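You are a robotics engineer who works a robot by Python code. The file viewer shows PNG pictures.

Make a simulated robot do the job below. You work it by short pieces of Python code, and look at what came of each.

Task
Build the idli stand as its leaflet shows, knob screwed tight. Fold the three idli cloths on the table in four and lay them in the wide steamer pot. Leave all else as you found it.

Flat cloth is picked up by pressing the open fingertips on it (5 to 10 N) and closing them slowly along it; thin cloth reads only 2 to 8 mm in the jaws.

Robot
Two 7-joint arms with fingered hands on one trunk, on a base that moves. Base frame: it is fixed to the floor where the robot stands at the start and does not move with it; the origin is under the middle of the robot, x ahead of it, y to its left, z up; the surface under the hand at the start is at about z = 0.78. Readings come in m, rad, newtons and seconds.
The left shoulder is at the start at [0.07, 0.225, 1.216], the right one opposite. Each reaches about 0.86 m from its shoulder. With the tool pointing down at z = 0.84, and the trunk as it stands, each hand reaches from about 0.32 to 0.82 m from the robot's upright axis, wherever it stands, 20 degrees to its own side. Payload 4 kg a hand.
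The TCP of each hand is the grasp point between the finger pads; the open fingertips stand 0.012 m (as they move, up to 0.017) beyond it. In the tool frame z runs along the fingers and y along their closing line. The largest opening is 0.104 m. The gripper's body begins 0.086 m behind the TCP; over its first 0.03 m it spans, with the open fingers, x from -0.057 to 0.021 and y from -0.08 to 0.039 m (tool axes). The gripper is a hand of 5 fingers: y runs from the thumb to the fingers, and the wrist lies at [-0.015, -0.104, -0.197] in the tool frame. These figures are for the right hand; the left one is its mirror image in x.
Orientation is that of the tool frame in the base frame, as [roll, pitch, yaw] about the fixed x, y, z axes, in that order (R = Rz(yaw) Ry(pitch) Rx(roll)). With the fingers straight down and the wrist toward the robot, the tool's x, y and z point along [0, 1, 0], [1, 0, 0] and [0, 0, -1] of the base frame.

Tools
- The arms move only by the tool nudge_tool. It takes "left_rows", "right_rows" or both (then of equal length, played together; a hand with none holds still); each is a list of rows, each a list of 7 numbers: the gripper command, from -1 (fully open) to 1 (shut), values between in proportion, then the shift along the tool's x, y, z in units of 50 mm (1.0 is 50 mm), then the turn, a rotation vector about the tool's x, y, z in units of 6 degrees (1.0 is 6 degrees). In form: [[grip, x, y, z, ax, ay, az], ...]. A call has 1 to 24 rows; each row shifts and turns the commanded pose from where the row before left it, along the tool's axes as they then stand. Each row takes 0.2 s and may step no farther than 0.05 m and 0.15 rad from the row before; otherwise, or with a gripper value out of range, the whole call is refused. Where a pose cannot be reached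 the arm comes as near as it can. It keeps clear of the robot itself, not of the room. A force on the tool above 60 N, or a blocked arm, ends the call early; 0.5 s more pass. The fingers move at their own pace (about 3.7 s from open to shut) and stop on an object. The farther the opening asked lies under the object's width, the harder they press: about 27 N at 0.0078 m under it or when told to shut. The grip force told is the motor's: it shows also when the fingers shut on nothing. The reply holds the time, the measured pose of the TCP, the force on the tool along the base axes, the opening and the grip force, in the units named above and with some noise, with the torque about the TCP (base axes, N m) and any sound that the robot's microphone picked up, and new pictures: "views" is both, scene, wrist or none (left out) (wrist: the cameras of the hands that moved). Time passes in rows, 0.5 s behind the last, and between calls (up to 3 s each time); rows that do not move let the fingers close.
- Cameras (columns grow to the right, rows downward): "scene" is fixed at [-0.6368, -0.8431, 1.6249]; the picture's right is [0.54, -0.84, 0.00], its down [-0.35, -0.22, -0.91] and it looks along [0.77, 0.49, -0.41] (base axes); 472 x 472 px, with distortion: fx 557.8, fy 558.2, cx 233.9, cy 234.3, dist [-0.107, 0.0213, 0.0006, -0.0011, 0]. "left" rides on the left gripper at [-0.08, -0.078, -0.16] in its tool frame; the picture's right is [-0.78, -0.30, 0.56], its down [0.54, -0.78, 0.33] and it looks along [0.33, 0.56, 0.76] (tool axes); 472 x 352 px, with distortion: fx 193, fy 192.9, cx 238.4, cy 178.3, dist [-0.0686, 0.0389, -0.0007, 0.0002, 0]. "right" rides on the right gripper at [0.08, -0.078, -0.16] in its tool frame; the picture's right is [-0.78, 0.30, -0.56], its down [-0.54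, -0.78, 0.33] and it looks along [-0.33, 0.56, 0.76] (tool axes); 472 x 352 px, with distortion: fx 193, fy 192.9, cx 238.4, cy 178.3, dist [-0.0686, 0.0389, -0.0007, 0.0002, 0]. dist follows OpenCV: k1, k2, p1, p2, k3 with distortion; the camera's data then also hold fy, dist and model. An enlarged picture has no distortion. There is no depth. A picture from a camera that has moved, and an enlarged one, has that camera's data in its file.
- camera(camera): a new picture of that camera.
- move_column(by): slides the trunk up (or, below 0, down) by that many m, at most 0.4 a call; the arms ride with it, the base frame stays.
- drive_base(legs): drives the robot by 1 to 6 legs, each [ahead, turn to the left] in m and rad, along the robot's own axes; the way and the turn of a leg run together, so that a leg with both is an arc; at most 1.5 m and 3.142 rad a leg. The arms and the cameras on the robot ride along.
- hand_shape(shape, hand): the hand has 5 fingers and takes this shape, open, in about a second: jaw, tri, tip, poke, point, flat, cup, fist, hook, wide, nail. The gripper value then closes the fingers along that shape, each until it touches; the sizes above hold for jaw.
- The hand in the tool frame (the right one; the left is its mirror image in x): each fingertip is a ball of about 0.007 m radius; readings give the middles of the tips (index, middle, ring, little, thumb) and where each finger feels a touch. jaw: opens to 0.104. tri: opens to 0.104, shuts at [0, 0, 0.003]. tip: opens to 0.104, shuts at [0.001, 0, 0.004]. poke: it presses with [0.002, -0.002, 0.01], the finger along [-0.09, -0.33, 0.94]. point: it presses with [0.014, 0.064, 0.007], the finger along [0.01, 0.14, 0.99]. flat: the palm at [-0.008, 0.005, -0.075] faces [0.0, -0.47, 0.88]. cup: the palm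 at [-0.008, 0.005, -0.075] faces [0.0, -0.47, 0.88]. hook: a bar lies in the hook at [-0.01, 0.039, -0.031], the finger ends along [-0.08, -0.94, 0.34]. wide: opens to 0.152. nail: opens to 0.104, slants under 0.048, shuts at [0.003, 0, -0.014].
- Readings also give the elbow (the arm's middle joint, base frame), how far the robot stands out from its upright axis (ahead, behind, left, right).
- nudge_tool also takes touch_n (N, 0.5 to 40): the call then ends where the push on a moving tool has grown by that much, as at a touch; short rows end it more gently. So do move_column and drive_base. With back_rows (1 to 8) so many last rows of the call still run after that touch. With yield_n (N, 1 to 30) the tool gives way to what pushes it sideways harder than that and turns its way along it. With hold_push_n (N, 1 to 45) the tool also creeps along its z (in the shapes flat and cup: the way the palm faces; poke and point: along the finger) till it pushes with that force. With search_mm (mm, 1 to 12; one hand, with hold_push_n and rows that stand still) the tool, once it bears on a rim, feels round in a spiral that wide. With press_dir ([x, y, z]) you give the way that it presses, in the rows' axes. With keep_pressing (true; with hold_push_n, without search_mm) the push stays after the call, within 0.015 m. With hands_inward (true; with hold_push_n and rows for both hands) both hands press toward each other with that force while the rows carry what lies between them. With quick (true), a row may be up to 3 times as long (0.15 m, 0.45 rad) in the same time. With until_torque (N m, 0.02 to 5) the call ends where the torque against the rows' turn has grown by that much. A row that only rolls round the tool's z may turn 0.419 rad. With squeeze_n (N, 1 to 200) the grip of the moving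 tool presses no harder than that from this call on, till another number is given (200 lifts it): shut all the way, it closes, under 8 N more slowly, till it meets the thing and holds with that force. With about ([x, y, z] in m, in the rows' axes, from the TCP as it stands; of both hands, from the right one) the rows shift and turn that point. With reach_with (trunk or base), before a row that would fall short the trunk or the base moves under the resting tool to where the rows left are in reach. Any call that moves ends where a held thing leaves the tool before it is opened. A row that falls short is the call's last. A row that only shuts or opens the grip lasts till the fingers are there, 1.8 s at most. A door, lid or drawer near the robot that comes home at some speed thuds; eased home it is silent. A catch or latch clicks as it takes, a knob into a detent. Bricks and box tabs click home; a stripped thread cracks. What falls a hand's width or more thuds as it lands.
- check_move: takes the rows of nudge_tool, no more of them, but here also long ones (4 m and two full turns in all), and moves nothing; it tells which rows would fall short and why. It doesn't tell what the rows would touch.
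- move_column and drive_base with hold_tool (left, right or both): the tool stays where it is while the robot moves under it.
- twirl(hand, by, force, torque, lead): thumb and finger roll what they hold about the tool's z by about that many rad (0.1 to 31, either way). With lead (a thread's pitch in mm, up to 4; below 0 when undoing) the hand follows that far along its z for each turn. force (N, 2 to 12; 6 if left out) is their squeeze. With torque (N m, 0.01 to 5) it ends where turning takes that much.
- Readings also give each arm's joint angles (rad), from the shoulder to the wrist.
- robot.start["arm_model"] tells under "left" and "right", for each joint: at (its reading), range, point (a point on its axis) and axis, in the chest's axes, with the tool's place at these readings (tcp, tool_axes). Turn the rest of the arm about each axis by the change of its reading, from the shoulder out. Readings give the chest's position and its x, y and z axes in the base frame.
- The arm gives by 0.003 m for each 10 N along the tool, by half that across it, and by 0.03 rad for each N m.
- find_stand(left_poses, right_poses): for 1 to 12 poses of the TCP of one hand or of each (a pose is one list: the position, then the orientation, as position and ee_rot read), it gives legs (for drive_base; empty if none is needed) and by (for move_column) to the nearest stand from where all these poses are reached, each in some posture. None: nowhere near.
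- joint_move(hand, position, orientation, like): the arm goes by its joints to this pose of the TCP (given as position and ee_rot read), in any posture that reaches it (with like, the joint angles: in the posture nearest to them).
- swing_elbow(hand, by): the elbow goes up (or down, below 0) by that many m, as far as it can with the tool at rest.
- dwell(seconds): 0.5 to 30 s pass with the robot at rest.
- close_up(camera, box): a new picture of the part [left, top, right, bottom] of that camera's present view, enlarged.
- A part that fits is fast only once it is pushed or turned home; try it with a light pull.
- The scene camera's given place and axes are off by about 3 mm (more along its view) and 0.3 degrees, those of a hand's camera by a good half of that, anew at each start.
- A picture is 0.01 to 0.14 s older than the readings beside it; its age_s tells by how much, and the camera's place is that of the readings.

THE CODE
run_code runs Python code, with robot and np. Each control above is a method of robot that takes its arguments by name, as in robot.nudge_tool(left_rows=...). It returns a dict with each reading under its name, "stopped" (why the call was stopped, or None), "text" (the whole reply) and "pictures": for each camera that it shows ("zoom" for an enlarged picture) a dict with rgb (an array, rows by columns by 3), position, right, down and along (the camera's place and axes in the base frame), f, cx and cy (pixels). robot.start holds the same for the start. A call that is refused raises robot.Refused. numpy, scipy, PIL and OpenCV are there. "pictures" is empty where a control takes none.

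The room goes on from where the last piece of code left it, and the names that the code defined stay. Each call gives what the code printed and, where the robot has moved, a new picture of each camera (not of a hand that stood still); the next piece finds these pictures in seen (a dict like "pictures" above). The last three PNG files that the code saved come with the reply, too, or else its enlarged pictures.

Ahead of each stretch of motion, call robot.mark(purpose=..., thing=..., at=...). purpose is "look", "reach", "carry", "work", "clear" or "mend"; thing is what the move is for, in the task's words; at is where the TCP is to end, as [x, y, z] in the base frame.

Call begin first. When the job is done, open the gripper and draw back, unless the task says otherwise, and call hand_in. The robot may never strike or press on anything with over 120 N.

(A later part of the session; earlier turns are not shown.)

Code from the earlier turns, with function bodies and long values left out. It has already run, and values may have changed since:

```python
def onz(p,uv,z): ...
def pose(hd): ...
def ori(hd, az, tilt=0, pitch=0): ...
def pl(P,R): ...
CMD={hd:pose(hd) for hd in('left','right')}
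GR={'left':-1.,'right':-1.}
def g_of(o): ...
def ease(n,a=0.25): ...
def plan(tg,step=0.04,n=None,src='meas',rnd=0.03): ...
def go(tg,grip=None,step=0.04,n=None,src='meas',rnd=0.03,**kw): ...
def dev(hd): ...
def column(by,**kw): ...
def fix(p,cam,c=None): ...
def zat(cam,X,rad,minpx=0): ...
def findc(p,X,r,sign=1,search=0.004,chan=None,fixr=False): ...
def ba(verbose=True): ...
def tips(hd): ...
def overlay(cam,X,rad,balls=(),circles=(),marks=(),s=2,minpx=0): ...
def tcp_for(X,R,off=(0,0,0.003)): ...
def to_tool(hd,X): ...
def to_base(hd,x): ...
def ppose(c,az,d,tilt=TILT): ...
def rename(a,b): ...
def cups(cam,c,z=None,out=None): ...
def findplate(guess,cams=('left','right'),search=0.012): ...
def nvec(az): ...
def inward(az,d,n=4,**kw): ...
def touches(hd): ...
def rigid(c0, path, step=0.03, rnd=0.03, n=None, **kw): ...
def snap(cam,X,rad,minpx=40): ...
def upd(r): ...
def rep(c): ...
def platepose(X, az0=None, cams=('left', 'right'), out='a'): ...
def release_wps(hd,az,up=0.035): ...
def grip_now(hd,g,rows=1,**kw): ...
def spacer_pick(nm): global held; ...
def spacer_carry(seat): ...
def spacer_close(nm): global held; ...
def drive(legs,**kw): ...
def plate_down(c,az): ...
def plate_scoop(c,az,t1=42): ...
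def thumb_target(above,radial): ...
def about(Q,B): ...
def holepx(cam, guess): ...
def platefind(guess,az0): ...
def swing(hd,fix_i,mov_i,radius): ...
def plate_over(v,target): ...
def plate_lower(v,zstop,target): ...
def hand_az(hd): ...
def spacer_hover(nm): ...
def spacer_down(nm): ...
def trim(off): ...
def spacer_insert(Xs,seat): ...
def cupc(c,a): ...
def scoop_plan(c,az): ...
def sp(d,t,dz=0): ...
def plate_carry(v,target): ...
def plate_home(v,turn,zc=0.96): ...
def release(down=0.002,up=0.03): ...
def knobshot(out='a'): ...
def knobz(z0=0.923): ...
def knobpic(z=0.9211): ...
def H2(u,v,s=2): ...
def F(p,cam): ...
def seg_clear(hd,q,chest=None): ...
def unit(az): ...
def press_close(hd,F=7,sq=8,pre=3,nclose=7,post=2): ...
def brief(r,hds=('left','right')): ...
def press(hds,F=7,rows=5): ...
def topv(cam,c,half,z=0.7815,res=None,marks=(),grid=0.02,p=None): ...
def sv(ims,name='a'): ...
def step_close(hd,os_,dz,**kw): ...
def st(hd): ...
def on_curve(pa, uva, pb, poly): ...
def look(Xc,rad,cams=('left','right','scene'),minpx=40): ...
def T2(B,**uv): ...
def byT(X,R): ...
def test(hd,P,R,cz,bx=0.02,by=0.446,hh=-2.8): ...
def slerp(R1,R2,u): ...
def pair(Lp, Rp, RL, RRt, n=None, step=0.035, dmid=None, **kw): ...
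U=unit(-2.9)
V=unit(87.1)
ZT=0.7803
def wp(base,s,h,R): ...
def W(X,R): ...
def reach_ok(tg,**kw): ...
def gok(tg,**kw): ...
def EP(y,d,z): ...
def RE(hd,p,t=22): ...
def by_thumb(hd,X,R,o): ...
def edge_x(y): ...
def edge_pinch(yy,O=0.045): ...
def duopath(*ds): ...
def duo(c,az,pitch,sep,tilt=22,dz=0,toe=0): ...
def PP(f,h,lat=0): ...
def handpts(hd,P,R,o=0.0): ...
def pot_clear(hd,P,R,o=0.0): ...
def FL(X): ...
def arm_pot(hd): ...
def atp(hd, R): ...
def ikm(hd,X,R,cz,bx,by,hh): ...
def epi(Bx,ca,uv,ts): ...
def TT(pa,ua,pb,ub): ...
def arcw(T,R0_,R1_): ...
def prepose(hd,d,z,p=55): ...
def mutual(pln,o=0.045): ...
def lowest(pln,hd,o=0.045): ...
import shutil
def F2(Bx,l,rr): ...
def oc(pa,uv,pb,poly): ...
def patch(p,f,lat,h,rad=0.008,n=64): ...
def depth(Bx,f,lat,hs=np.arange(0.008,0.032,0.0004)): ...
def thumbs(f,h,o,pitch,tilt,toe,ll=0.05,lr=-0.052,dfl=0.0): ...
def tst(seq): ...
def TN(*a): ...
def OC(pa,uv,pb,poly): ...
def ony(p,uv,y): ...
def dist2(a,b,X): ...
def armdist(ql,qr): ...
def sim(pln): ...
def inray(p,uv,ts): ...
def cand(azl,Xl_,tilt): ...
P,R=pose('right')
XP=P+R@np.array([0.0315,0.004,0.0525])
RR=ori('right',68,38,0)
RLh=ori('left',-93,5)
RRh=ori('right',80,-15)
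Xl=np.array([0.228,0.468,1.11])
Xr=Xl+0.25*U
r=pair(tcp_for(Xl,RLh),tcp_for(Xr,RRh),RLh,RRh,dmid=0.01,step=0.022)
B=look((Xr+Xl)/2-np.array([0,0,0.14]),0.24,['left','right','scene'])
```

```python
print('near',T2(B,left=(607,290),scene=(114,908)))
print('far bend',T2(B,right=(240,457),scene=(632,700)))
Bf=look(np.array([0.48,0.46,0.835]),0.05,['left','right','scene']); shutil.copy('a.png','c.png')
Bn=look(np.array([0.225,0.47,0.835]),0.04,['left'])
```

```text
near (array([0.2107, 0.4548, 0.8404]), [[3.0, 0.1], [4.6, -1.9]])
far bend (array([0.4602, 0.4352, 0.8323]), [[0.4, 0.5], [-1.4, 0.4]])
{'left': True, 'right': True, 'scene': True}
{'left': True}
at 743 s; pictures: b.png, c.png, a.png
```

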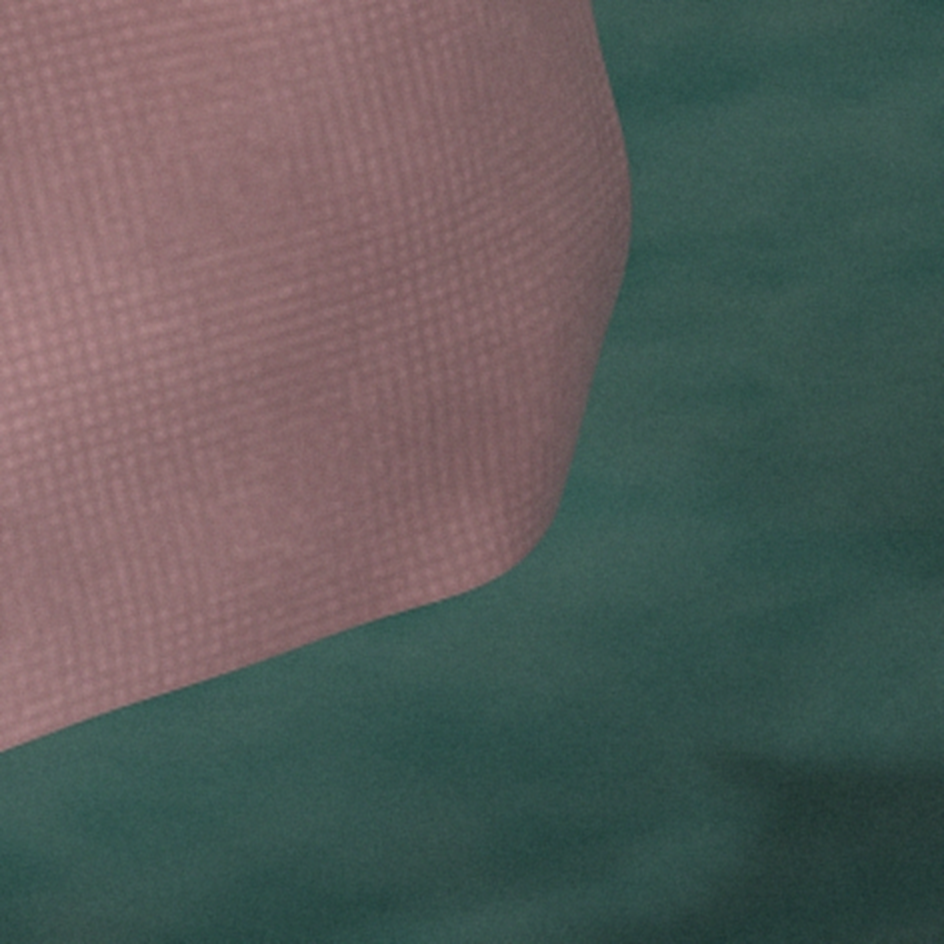

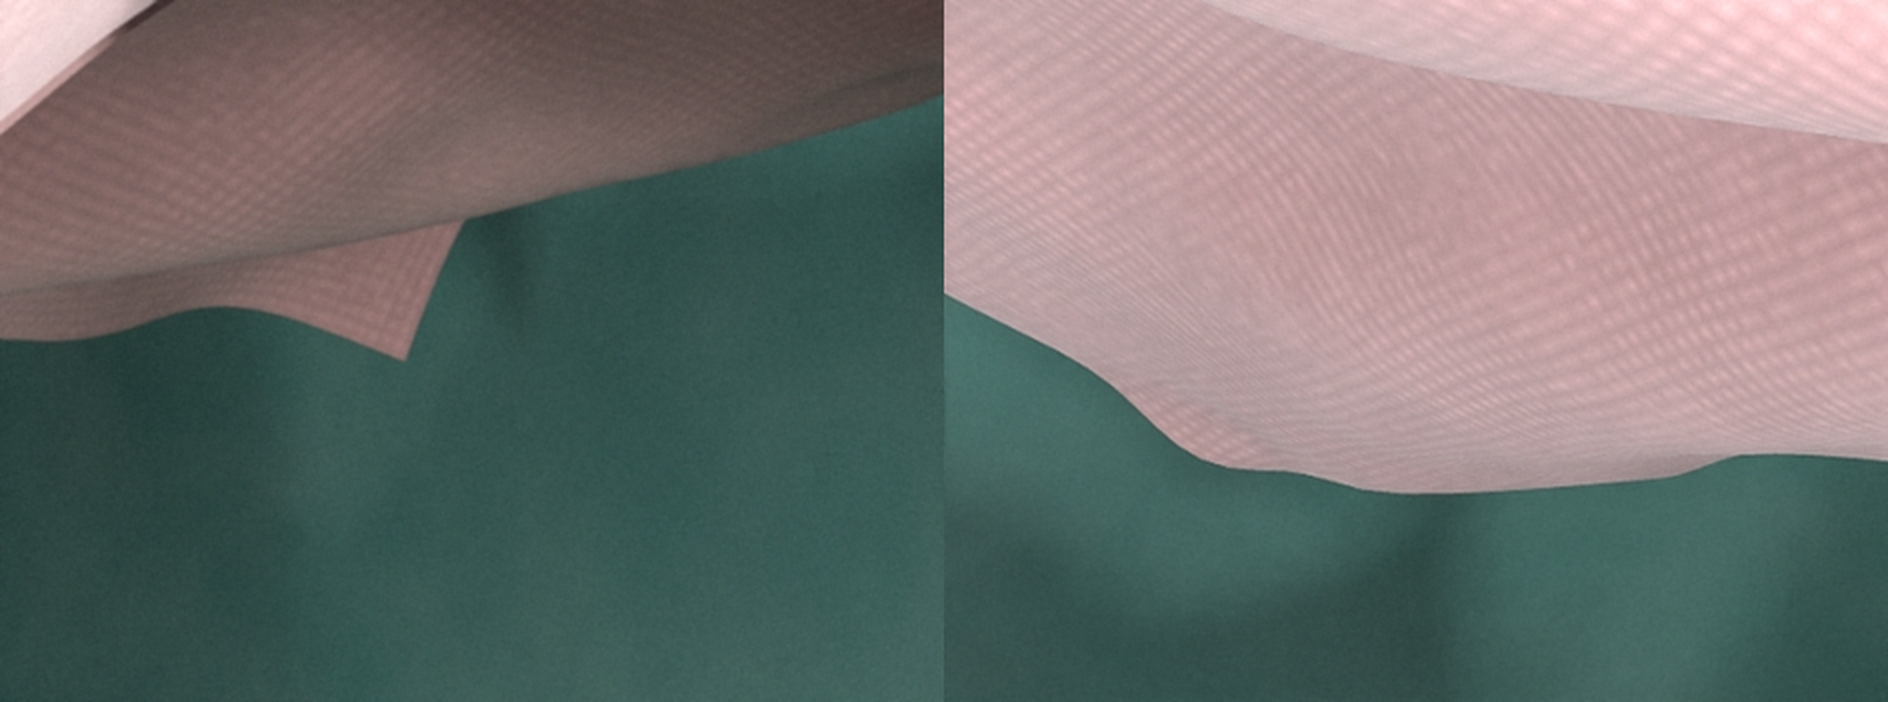

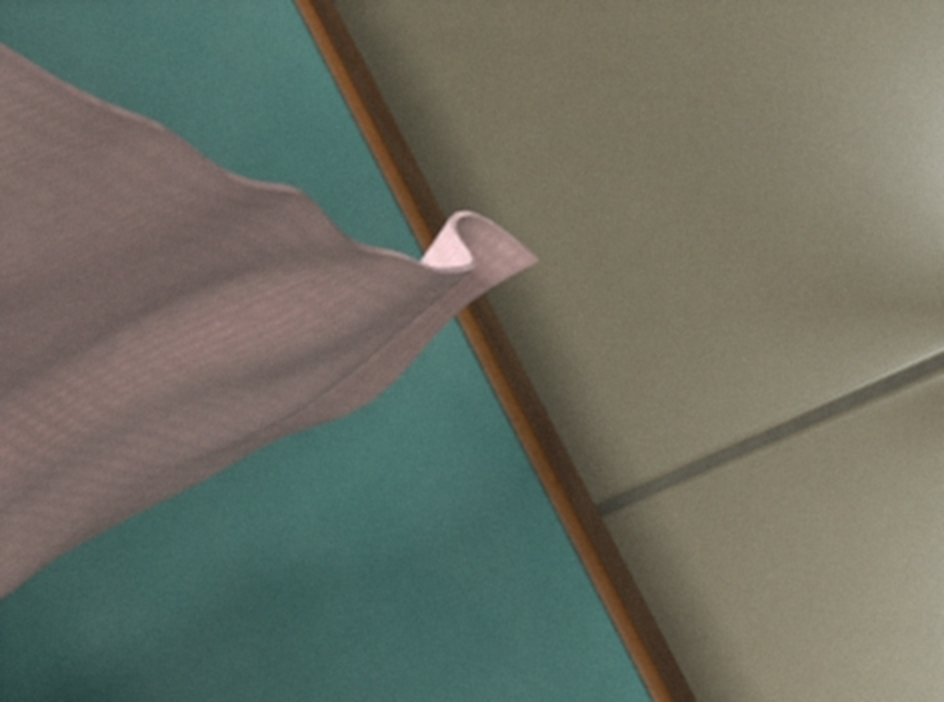

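```python
Lh=0.277
bl=np.array([0.2315,0.462,ZT]); br=bl+0.254*U
RLh=ori('left',-93,5); RRh=ori('right',82,-15)
path=[(-0.022,Lh+0.018),(-0.008,Lh+0.001),(0.05,Lh-0.014),(0.10,Lh-0.05),(0.185,Lh-0.128)]
tg={'left':[wp(bl,s,h,RLh) for s,h in path],'right':[wp(br,s,h,RRh) for s,h in path]}
robot.mark(purpose='work',thing='pink idli cloth (first fold)',at=[float(v) for v in tg['left'][-1][0]])
r=gok(tg,step=0.018,rnd=0.015); brief(r)
B=look(np.array([0.35,0.52,0.80]),0.19,['left','scene'])
```

```text
left [0.2413 0.6481 0.9327] F [-2.1, -2.8, 0.4] open 0.0 ff 9.8 el [0.146, 1.022, 1.196] None
right [0.4933 0.6342 0.9312] F [-1.2, -1.2, -0.7] open 0.0 ff 10.2 el [0.172, 0.384, 1.12] None
t 747.8 stop None clear 0.295 {}
{'left': True, 'scene': True}
at 748 s; pictures: scene, right, left, a.png, b.png
```

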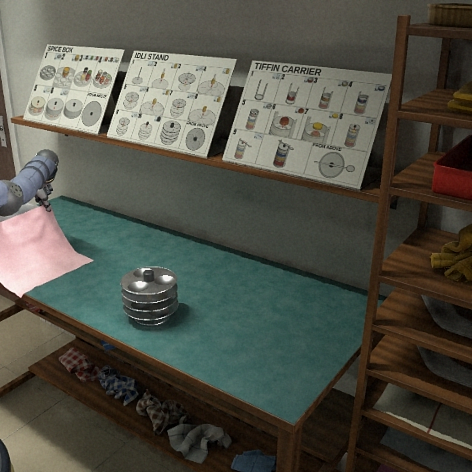

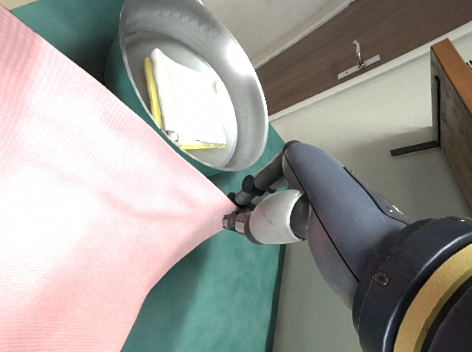

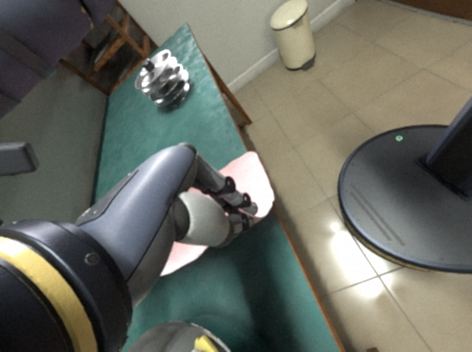

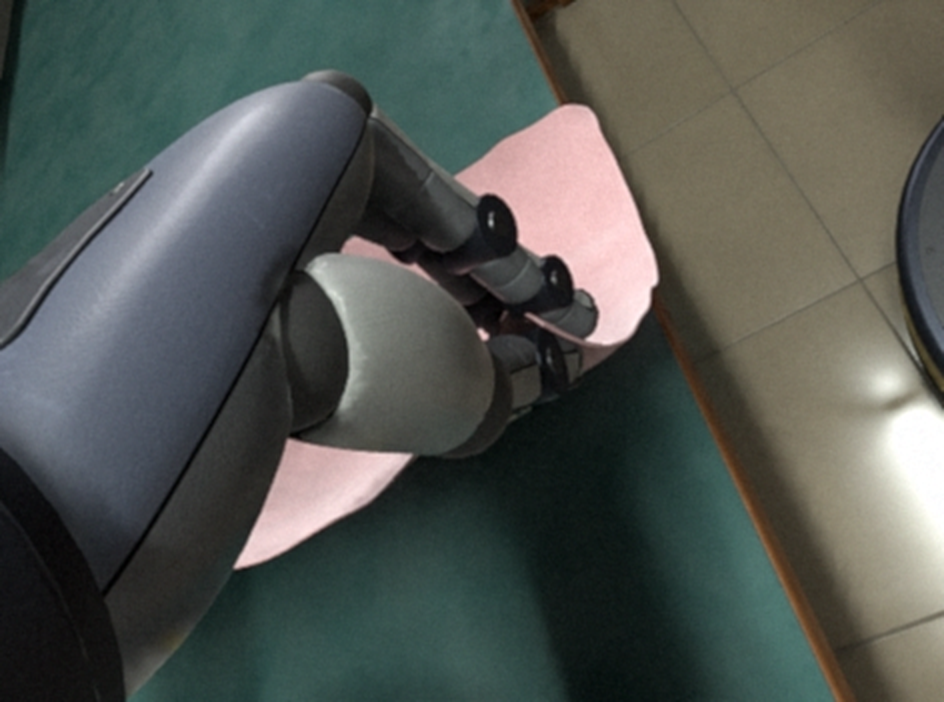

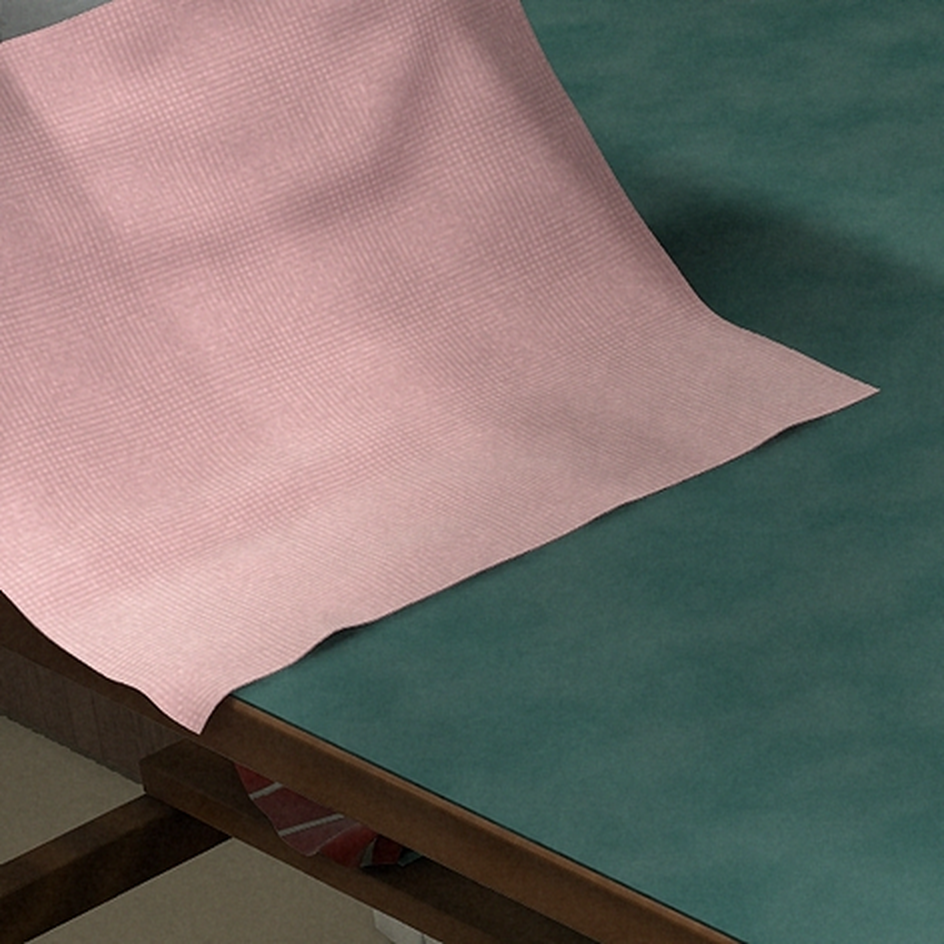

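```python
Cn,res=T2(B,left=(587,106),scene=(200,734)); print(Cn,res,edge_x(Cn[1]))
for uv in [(880,390),(700,470),(560,538),(420,597),(240,689)]:
    print(uv,onz(B['scene'],H2(*uv),0.7815))
print('far side',onz(B['scene'],H2(720,320),0.7815))
for uv in [(615,160),(640,215),(657,265)]:
    X=onz(B['left'],H2(*uv),0.781); print('near side',X.round(4),'over %.3f'%(edge_x(X[1])-X[0]))
for uv in [(140,688),(60,650)]:
    print(OC(B['scene'],uv,B['left'],[(587,106),(600,130),(615,160),(640,215),(657,265),(655,290)]))
```

```text
[0.2193 0.4601 0.7709] [[-0.1, 0.0], [-0.1, 0.1]] 0.231855
(880, 390) [0.5032 0.4374 0.7815]
(700, 470) [0.4235 0.4457 0.7815]
(560, 538) [0.362  0.4485 0.7815]
(420, 597) [0.3078 0.4561 0.7815]
(240, 689) [0.2345 0.4568 0.7815]
far side [0.5122 0.5309 0.7815]
near side [0.2195 0.5107 0.781 ] over 0.015
near side [0.2225 0.5479 0.781 ] over 0.014
near side [0.2274 0.5768 0.781 ] over 0.010
(array([0.2185, 0.4869, 0.7803]), 0.1)
(array([0.2217, 0.5328, 0.7788]), 0.0)
at 748 s; pictures: none, as the robot has not moved
```

```python
Tl=np.array([0.2275,0.480,0.802]); Tr=np.array([0.4825,0.464,0.802])
RLp=ori('left',-93,0,-18); RRp=ori('right',74,-18,22)
tg={'left':arcw(Tl,RLh,RLp),'right':arcw(Tr,RRh,RRp)}
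pln,n=plan(tg,0.022); sim(pln)
robot.mark(purpose='work',thing='pink idli cloth (first fold)',at=[float(v) for v in Tl])
r=gok(tg,step=0.022); brief(r)
B=look(np.array([0.35,0.52,0.79]),0.18,['left','right','scene'])
```

```text
arms [0.058 0.058 0.057 0.056 0.053 0.051 0.048 0.045 0.042 0.04  0.039 0.038 0.038]
stand [0.289 0.28  0.268 0.256 0.24  0.224 0.206 0.187 0.168 0.15  0.139 0.131 0.127]
[ 1.01 -0.02 -1.78  1.25  1.16 -0.91 -0.24] [ 0.59  0.21 -0.32  0.71  1.54 -0.91 -1.92]
left [0.2268 0.4785 0.8054] F [-1.3, 0.0, -0.4] open 0.0 ff 10.0 el [0.182, 0.802, 1.134] None
right [0.4804 0.4632 0.8048] F [1.5, -0.9, 0.6] open 0.0 ff 10.1 el [0.1, 0.311, 1.056] None
t 751.3 stop None clear 0.127 {}
{'left': True, 'right': True, 'scene': True}
at 751 s; pictures: scene, right, left, a.png, b.png
```

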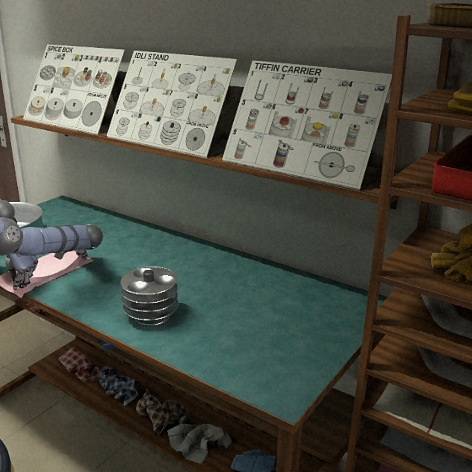

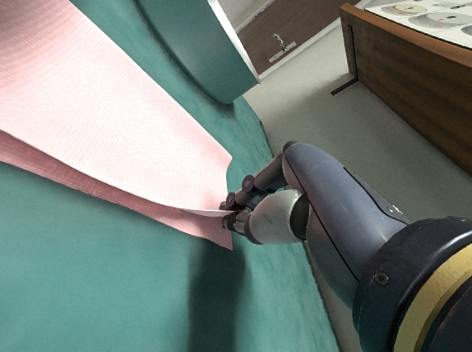

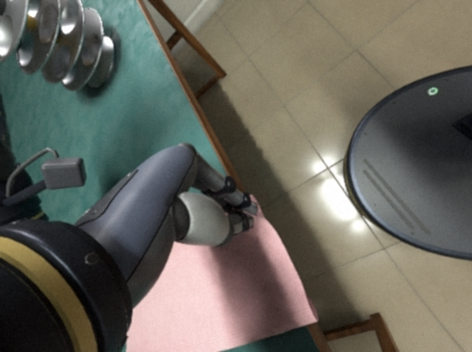

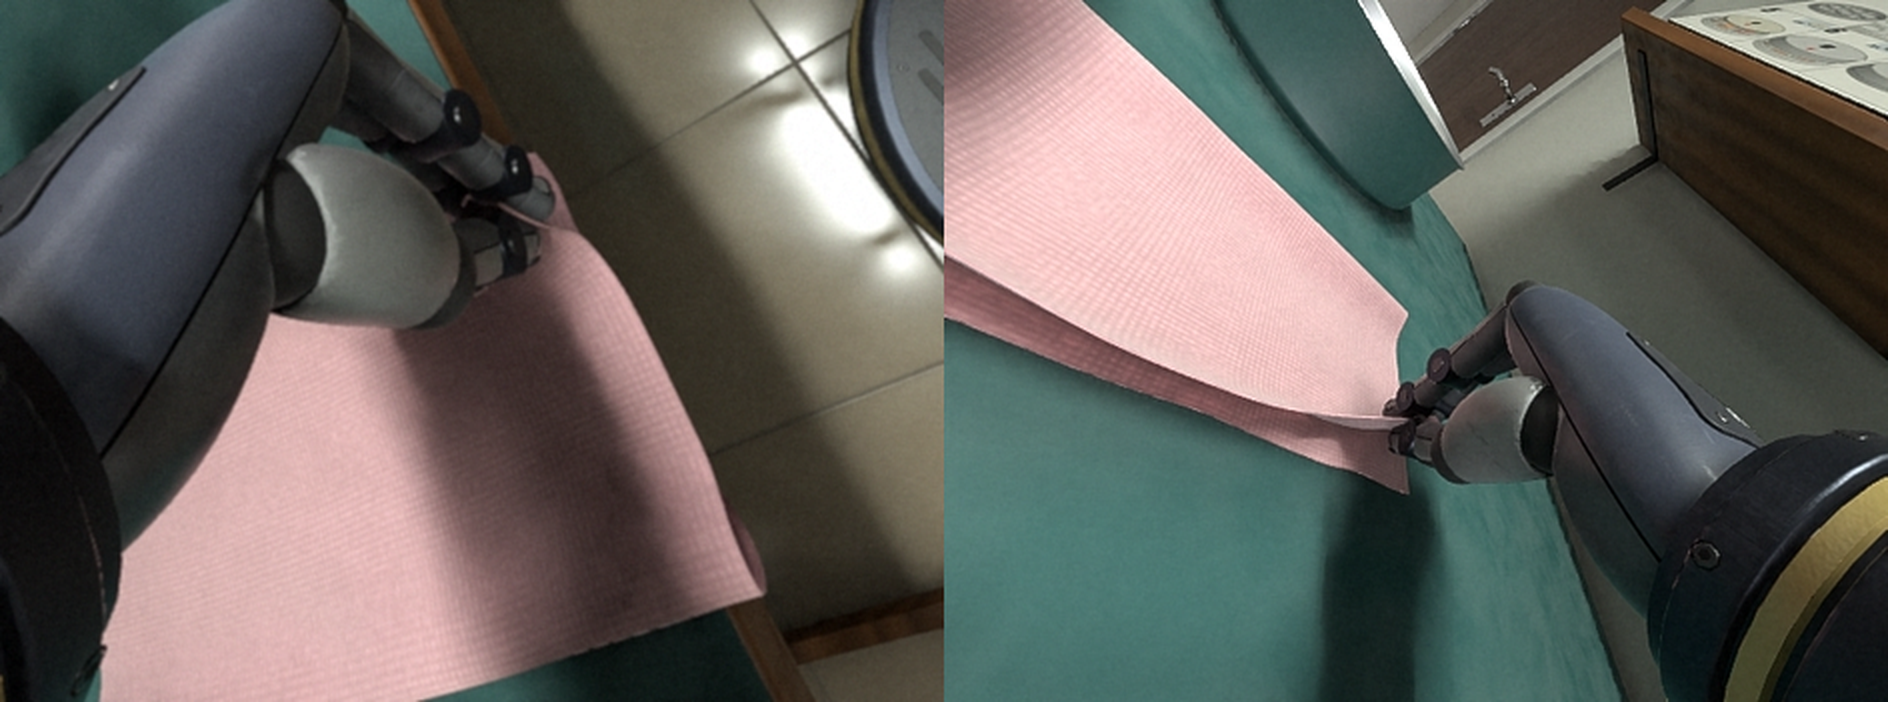

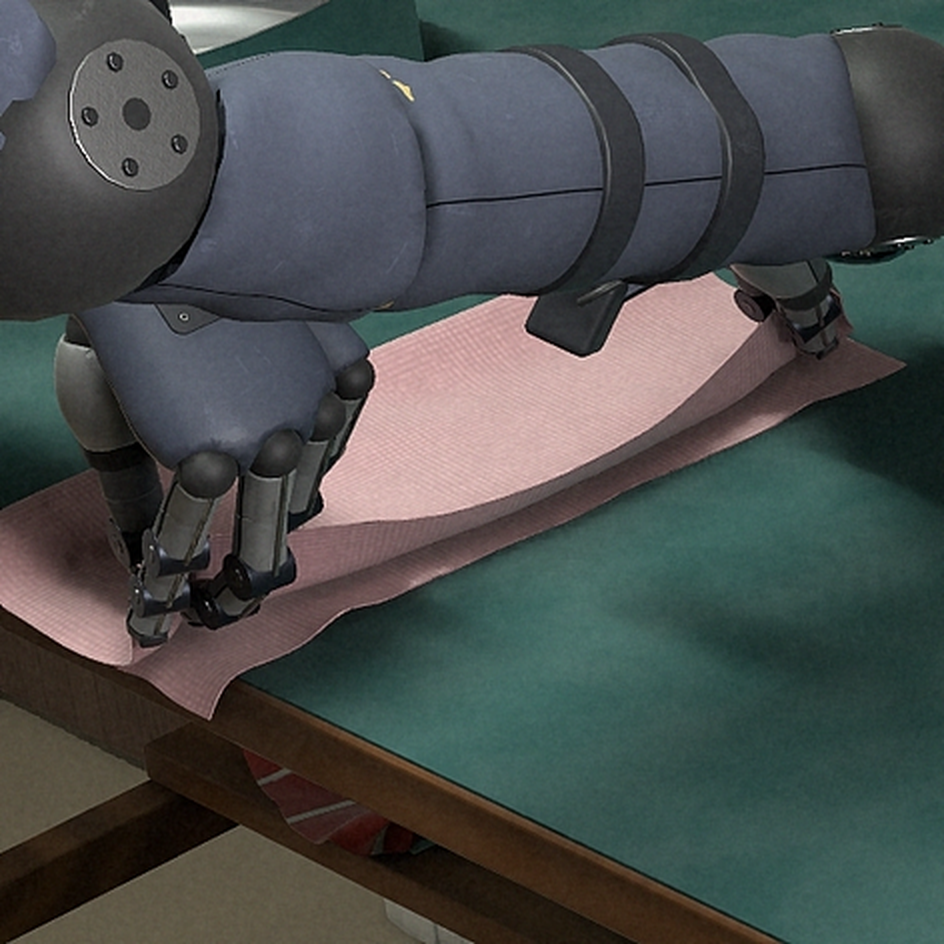

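```python
robot.mark(purpose='clear',thing='pink idli cloth (folded once)',at=[0.195,0.505,0.88])
r=go({'left':[W(Tl-0.004*V,RLp)],'right':[W(Tr-0.004*V,RRp)]},n=6,grip={'left':g_of(0.03),'right':g_of(0.03)})
tg={'left':[W(Tl-0.014*V+[0,0,0.035],RLp),W([0.195,0.505,0.88],ori('left',-65,5,12))],'right':[W(Tr-0.02*V+[0,0,0.035],RRp),W([0.41,0.43,0.885],ori('right',48,0,18))]}
r=gok(tg,step=0.03); brief(r)
B=look(np.array([0.35,0.52,0.79]),0.18,['left','right','scene'])
```

```text
left [0.1959 0.5066 0.8834] F [0.3, 0.3, 0.4] open 0.0307 ff 0.1 el [0.111, 0.954, 1.087] None
right [0.4096 0.4293 0.8879] F [0.1, -2.6, -0.4] open 0.03 ff 0.1 el [0.011, 0.226, 1.039] None
t 756.8 stop None clear 0.153 {}
{'left': True, 'right': True, 'scene': True}
at 757 s; pictures: scene, right, left, a.png, b.png
```

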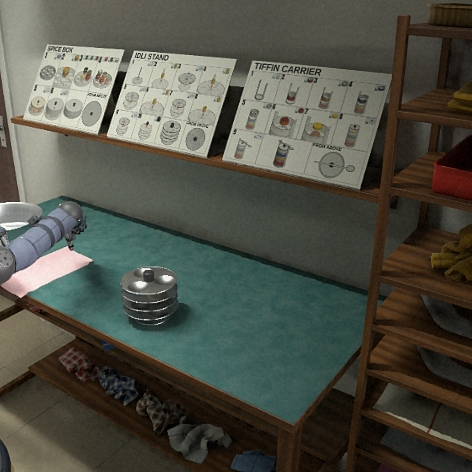

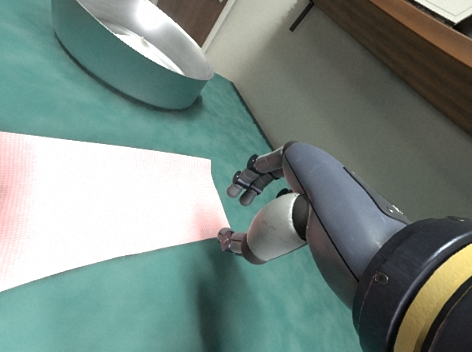

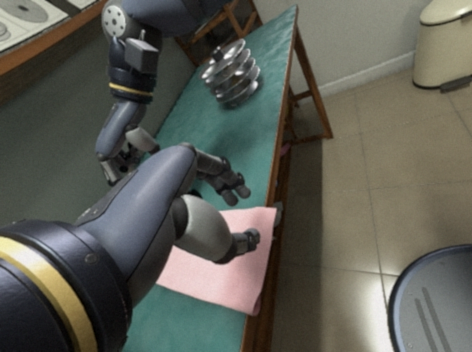

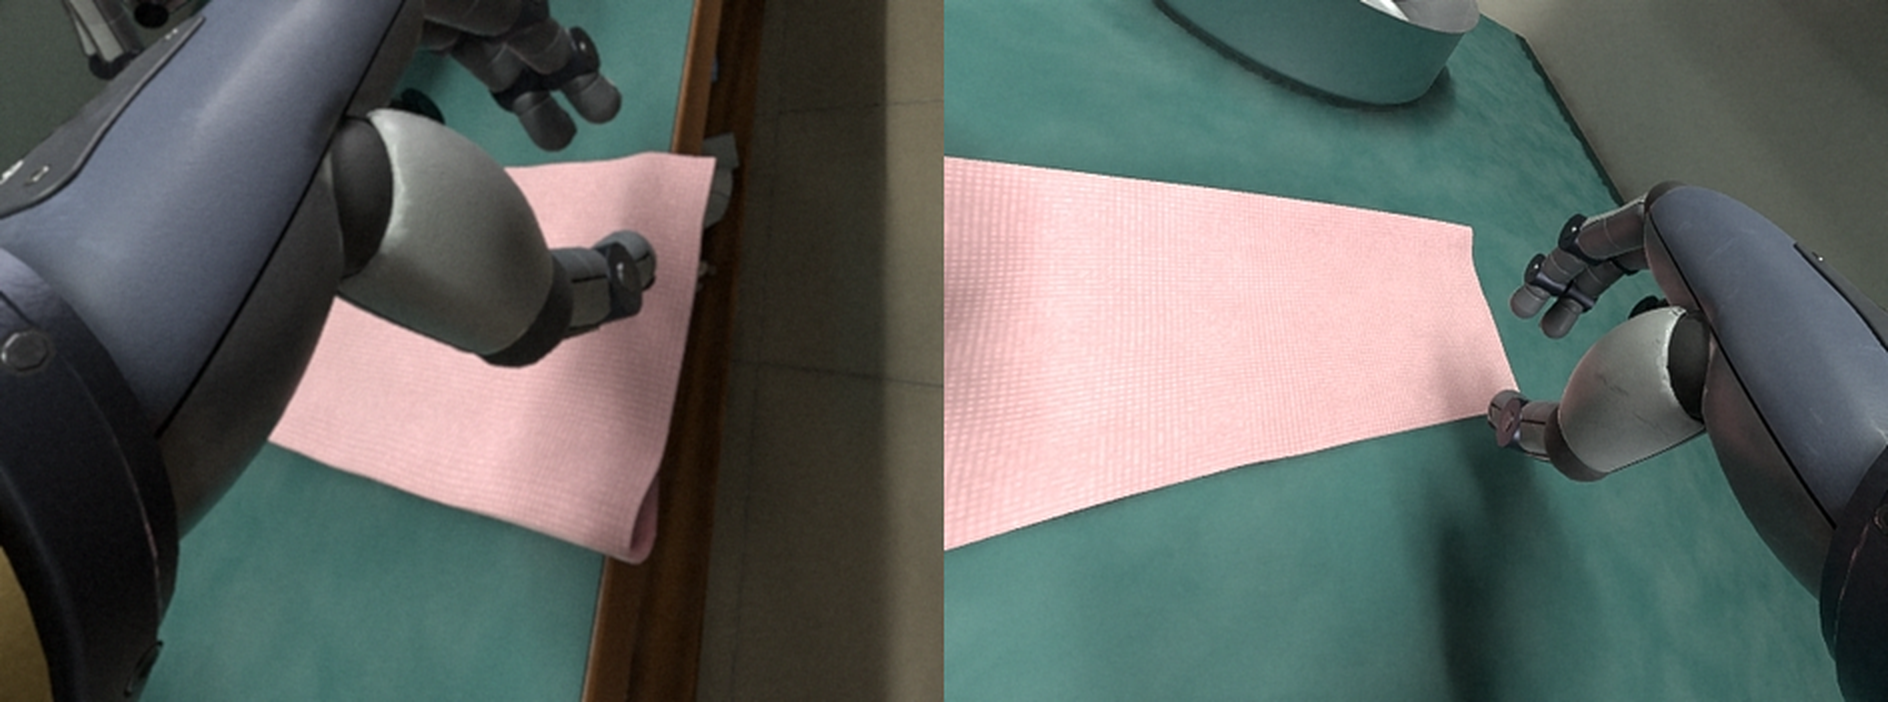

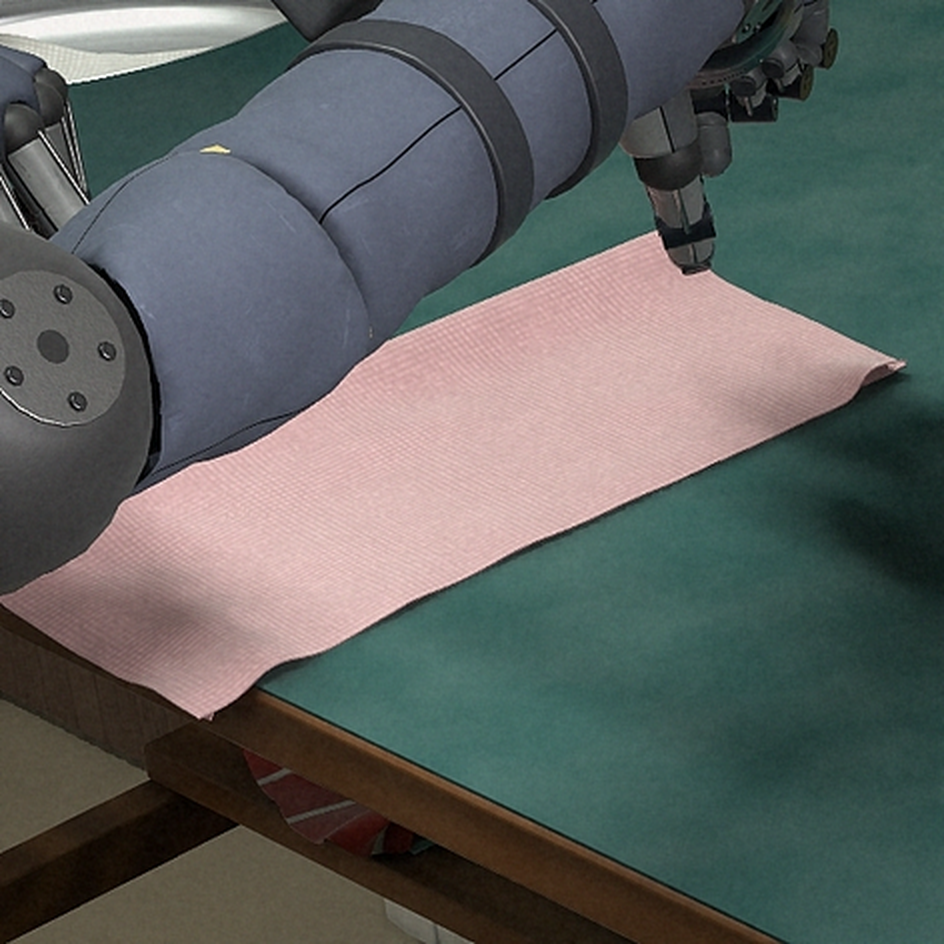

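```python
print('open corner',T2(B,left=(716,158),scene=(203,719)))
for uv,z in [((640,563),0.785),((657,520),0.781),((660,480),0.781),((632,530),0.795),((655,475),0.789),((672,400),0.783),((695,280),0.783),((716,158),0.782)]:
    X=onz(B['left'],H2(*uv),z); print(uv,X.round(4),'over %.3f'%(edge_x(X[1])-X[0]))
print('table edge',onz(B['left'],H2(606,553),0.7803),edge_x(0.59))
for uv in [(2,600),(60,640),(140,684)]:
    print(OC(B['scene'],uv,B['left'],[(716,158),(695,280),(672,400),(660,465),(645,495),(632,530)]))
```

```text
open corner (array([0.2107, 0.4493, 0.7781]), [[-0.6, -0.2], [-0.6, 0.6]])
(640, 563) [0.2225 0.594  0.785 ] over 0.016
(657, 520) [0.22   0.5817 0.781 ] over 0.018
(660, 480) [0.2203 0.5703 0.781 ] over 0.017
(632, 530) [0.2211 0.5856 0.795 ] over 0.017
(655, 475) [0.2181 0.5694 0.789 ] over 0.019
(672, 400) [0.2176 0.5455 0.783 ] over 0.019
(695, 280) [0.2126 0.503  0.783 ] over 0.021
(716, 158) [0.2082 0.4516 0.782 ] over 0.023
table edge [0.2382 0.594  0.7803] 0.23835
(array([0.2174, 0.5558, 0.7855]), 0.0)
(array([0.2181, 0.5292, 0.7785]), 0.1)
(array([0.211 , 0.479 , 0.7816]), 0.0)
at 757 s; pictures: none, as the robot has not moved
```

```python
yy={'left':0.573,'right':0.475}
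tg={'left':[(np.array([0.18,0.578,0.86]),ori('left',-25,18,35)),prepose('left',-0.056,0.785,52),prepose('left',-0.043,0.757)],
    'right':[(np.array([0.26,0.445,0.875]),ori('right',15,18,35)),prepose('right',-0.056,0.79,52),prepose('right',-0.043,0.757)]}
pln,n=plan(tg,0.035); sim(pln); print(lowest(pln,'left')); print(lowest(pln,'right'))
robot.mark(purpose='reach',thing='pink idli cloth (short end)',at=[0.235,0.525,0.79])
r=gok(tg,grip={'left':g_of(0.047),'right':g_of(0.047)},step=0.035); brief(r)
B=look(np.array([0.225,0.525,0.785]),0.085,['left','right'])
```

```text
arms [0.094 0.094 0.094 0.098 0.105 0.113 0.123 0.117 0.111 0.098 0.084 0.062 0.035 0.022 0.022 0.022]
stand [0.153 0.153 0.155 0.16  0.17  0.185 0.204 0.225 0.249 0.277 0.305 0.333 0.357 0.363 0.36  0.358]
[-0.41 -0.23 -0.16  1.23 -0.44  0.76  0.28] [-0.43 -0.31  0.35  1.36  2.22 -0.96 -2.37]
[0.876 0.875 0.874 0.872 0.871 0.869 0.867 0.865 0.861 0.854 0.845 0.835 0.827 0.817 0.804 0.795]
[0.866 0.864 0.862 0.859 0.856 0.853 0.85  0.847 0.839 0.825 0.811 0.839 0.829 0.815 0.802 0.795]
left [0.2086 0.5744 0.7831] F [-1.1, 0.5, -2.4] open 0.0465 ff 0.0 el [-0.169, 0.84, 0.992] None
right [0.2047 0.4759 0.7852] F [-2.3, -1.3, -0.2] open 0.0455 ff 0.1 el [-0.168, 0.247, 1.018] None
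t 761.9 stop None clear 0.359 {}
{'left': True, 'right': True}
at 762 s; pictures: scene, right, left, a.png
```

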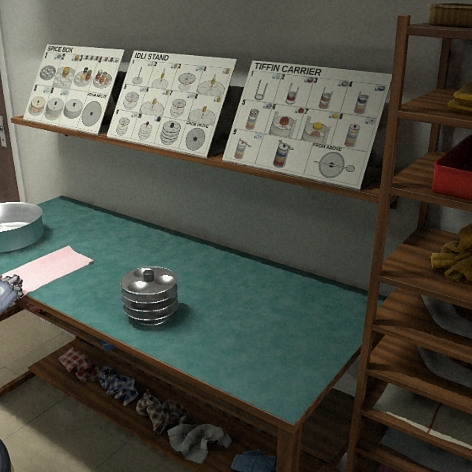

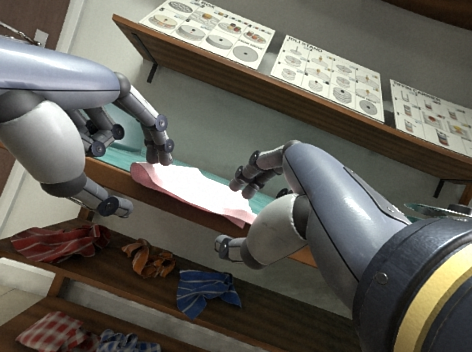

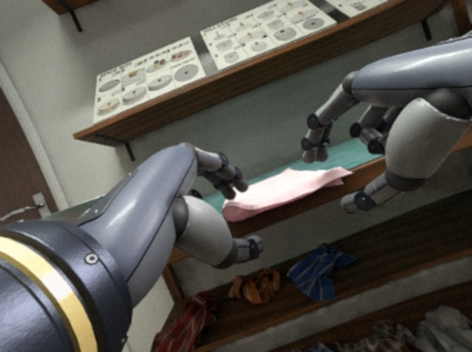

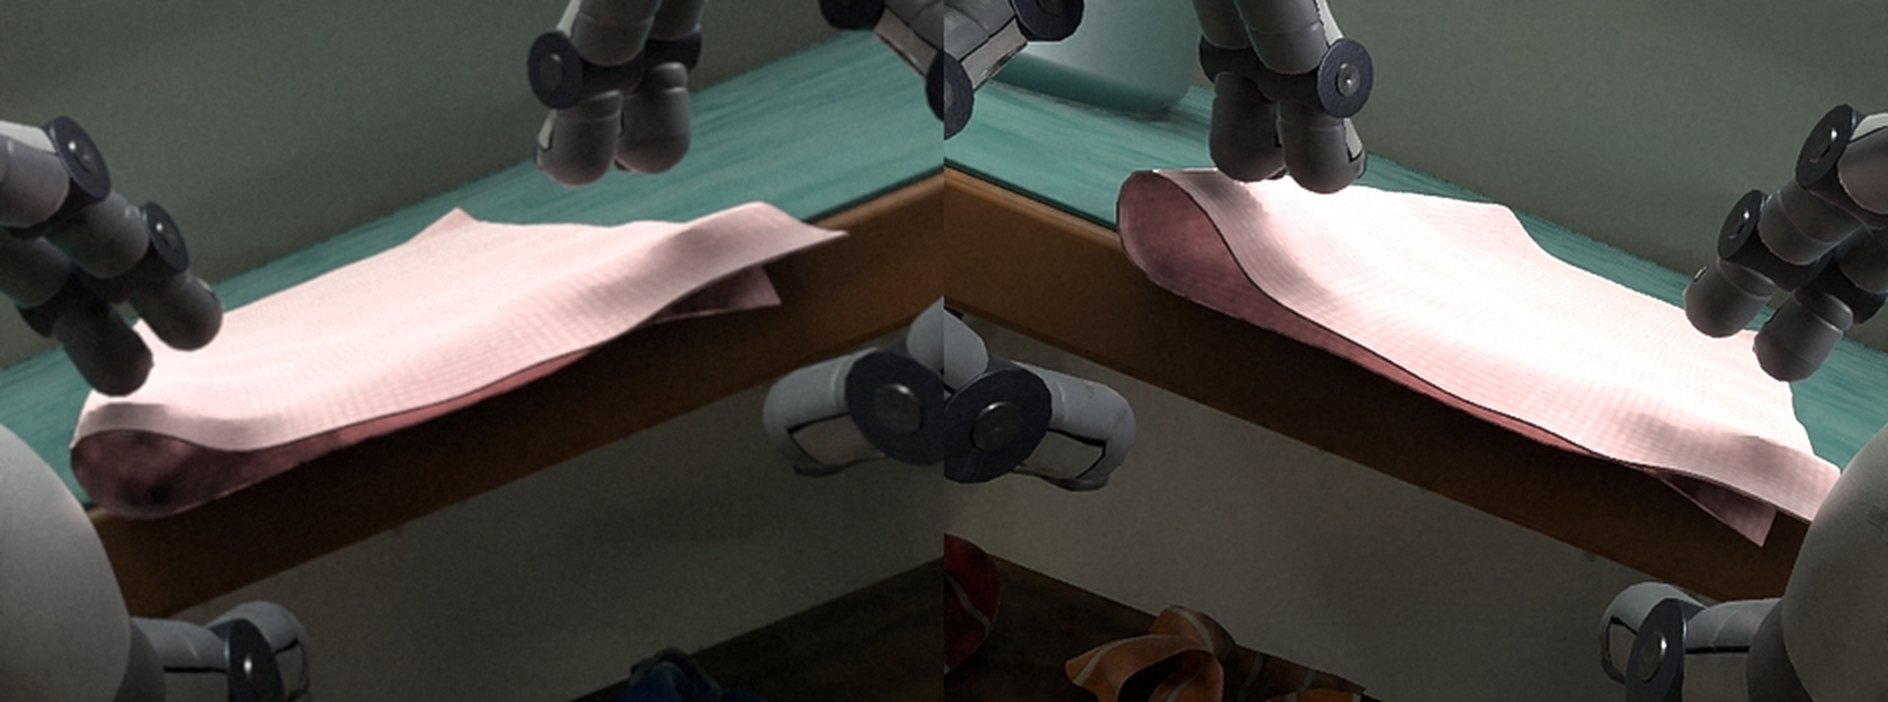

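```python
X,res=T2(B,left=(780,304),right=(818,546)); print('low corner',X,res,edge_x(X[1])-X[0])
X,res=T2(B,left=(650,322),right=(700,470)); print('low edge',X,res,edge_x(X[1])-X[0])
# the lower layer's edge on the left, from the earlier top view and this one
X,res=T2(B,left=(120,517),right=(200,277)); print('left low edge',X,res,edge_x(X[1])-X[0])
```

```text
low corner [0.2224 0.4599 0.7689] [[-0.7, -1.2], [-0.4, 1.3]] 0.009445000000000009
low edge [0.2156 0.487  0.7765] [[-0.5, -1.0], [-0.4, 1.0]] 0.017600000000000005
left low edge [0.2357 0.5909 0.7743] [[0.9, 2.0], [0.9, -2.0]] 0.002695000000000003
at 762 s; pictures: none, as the robot has not moved
```

```python
yy={'left':0.573,'right':0.482}
robot.mark(purpose='work',thing='pink idli cloth (pinch the short end)',at=[0.235,0.528,0.796])
r=edge_pinch(yy); brief(r)
B=look(np.array([0.235,0.525,0.79]),0.085,['left','right','scene'])
```

```text
left [0.2388 0.5732 0.796 ] F [-1.1, -0.9, -1.8] open 0.0043 ff 10.3 el [-0.202, 0.793, 1.003] None
right [0.2345 0.4806 0.7961] F [1.0, -1.6, 0.1] open 0.0 ff 9.8 el [-0.211, 0.285, 1.017] None
t 765.9 stop None clear 0.328 {'left_mean force': [-1.3, -0.62, -2.36], 'right_mean force': [0.7, -2.02, 0.07]}
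{'left': True, 'right': True, 'scene': True}
at 766 s; pictures: scene, right, left, a.png, b.png
```

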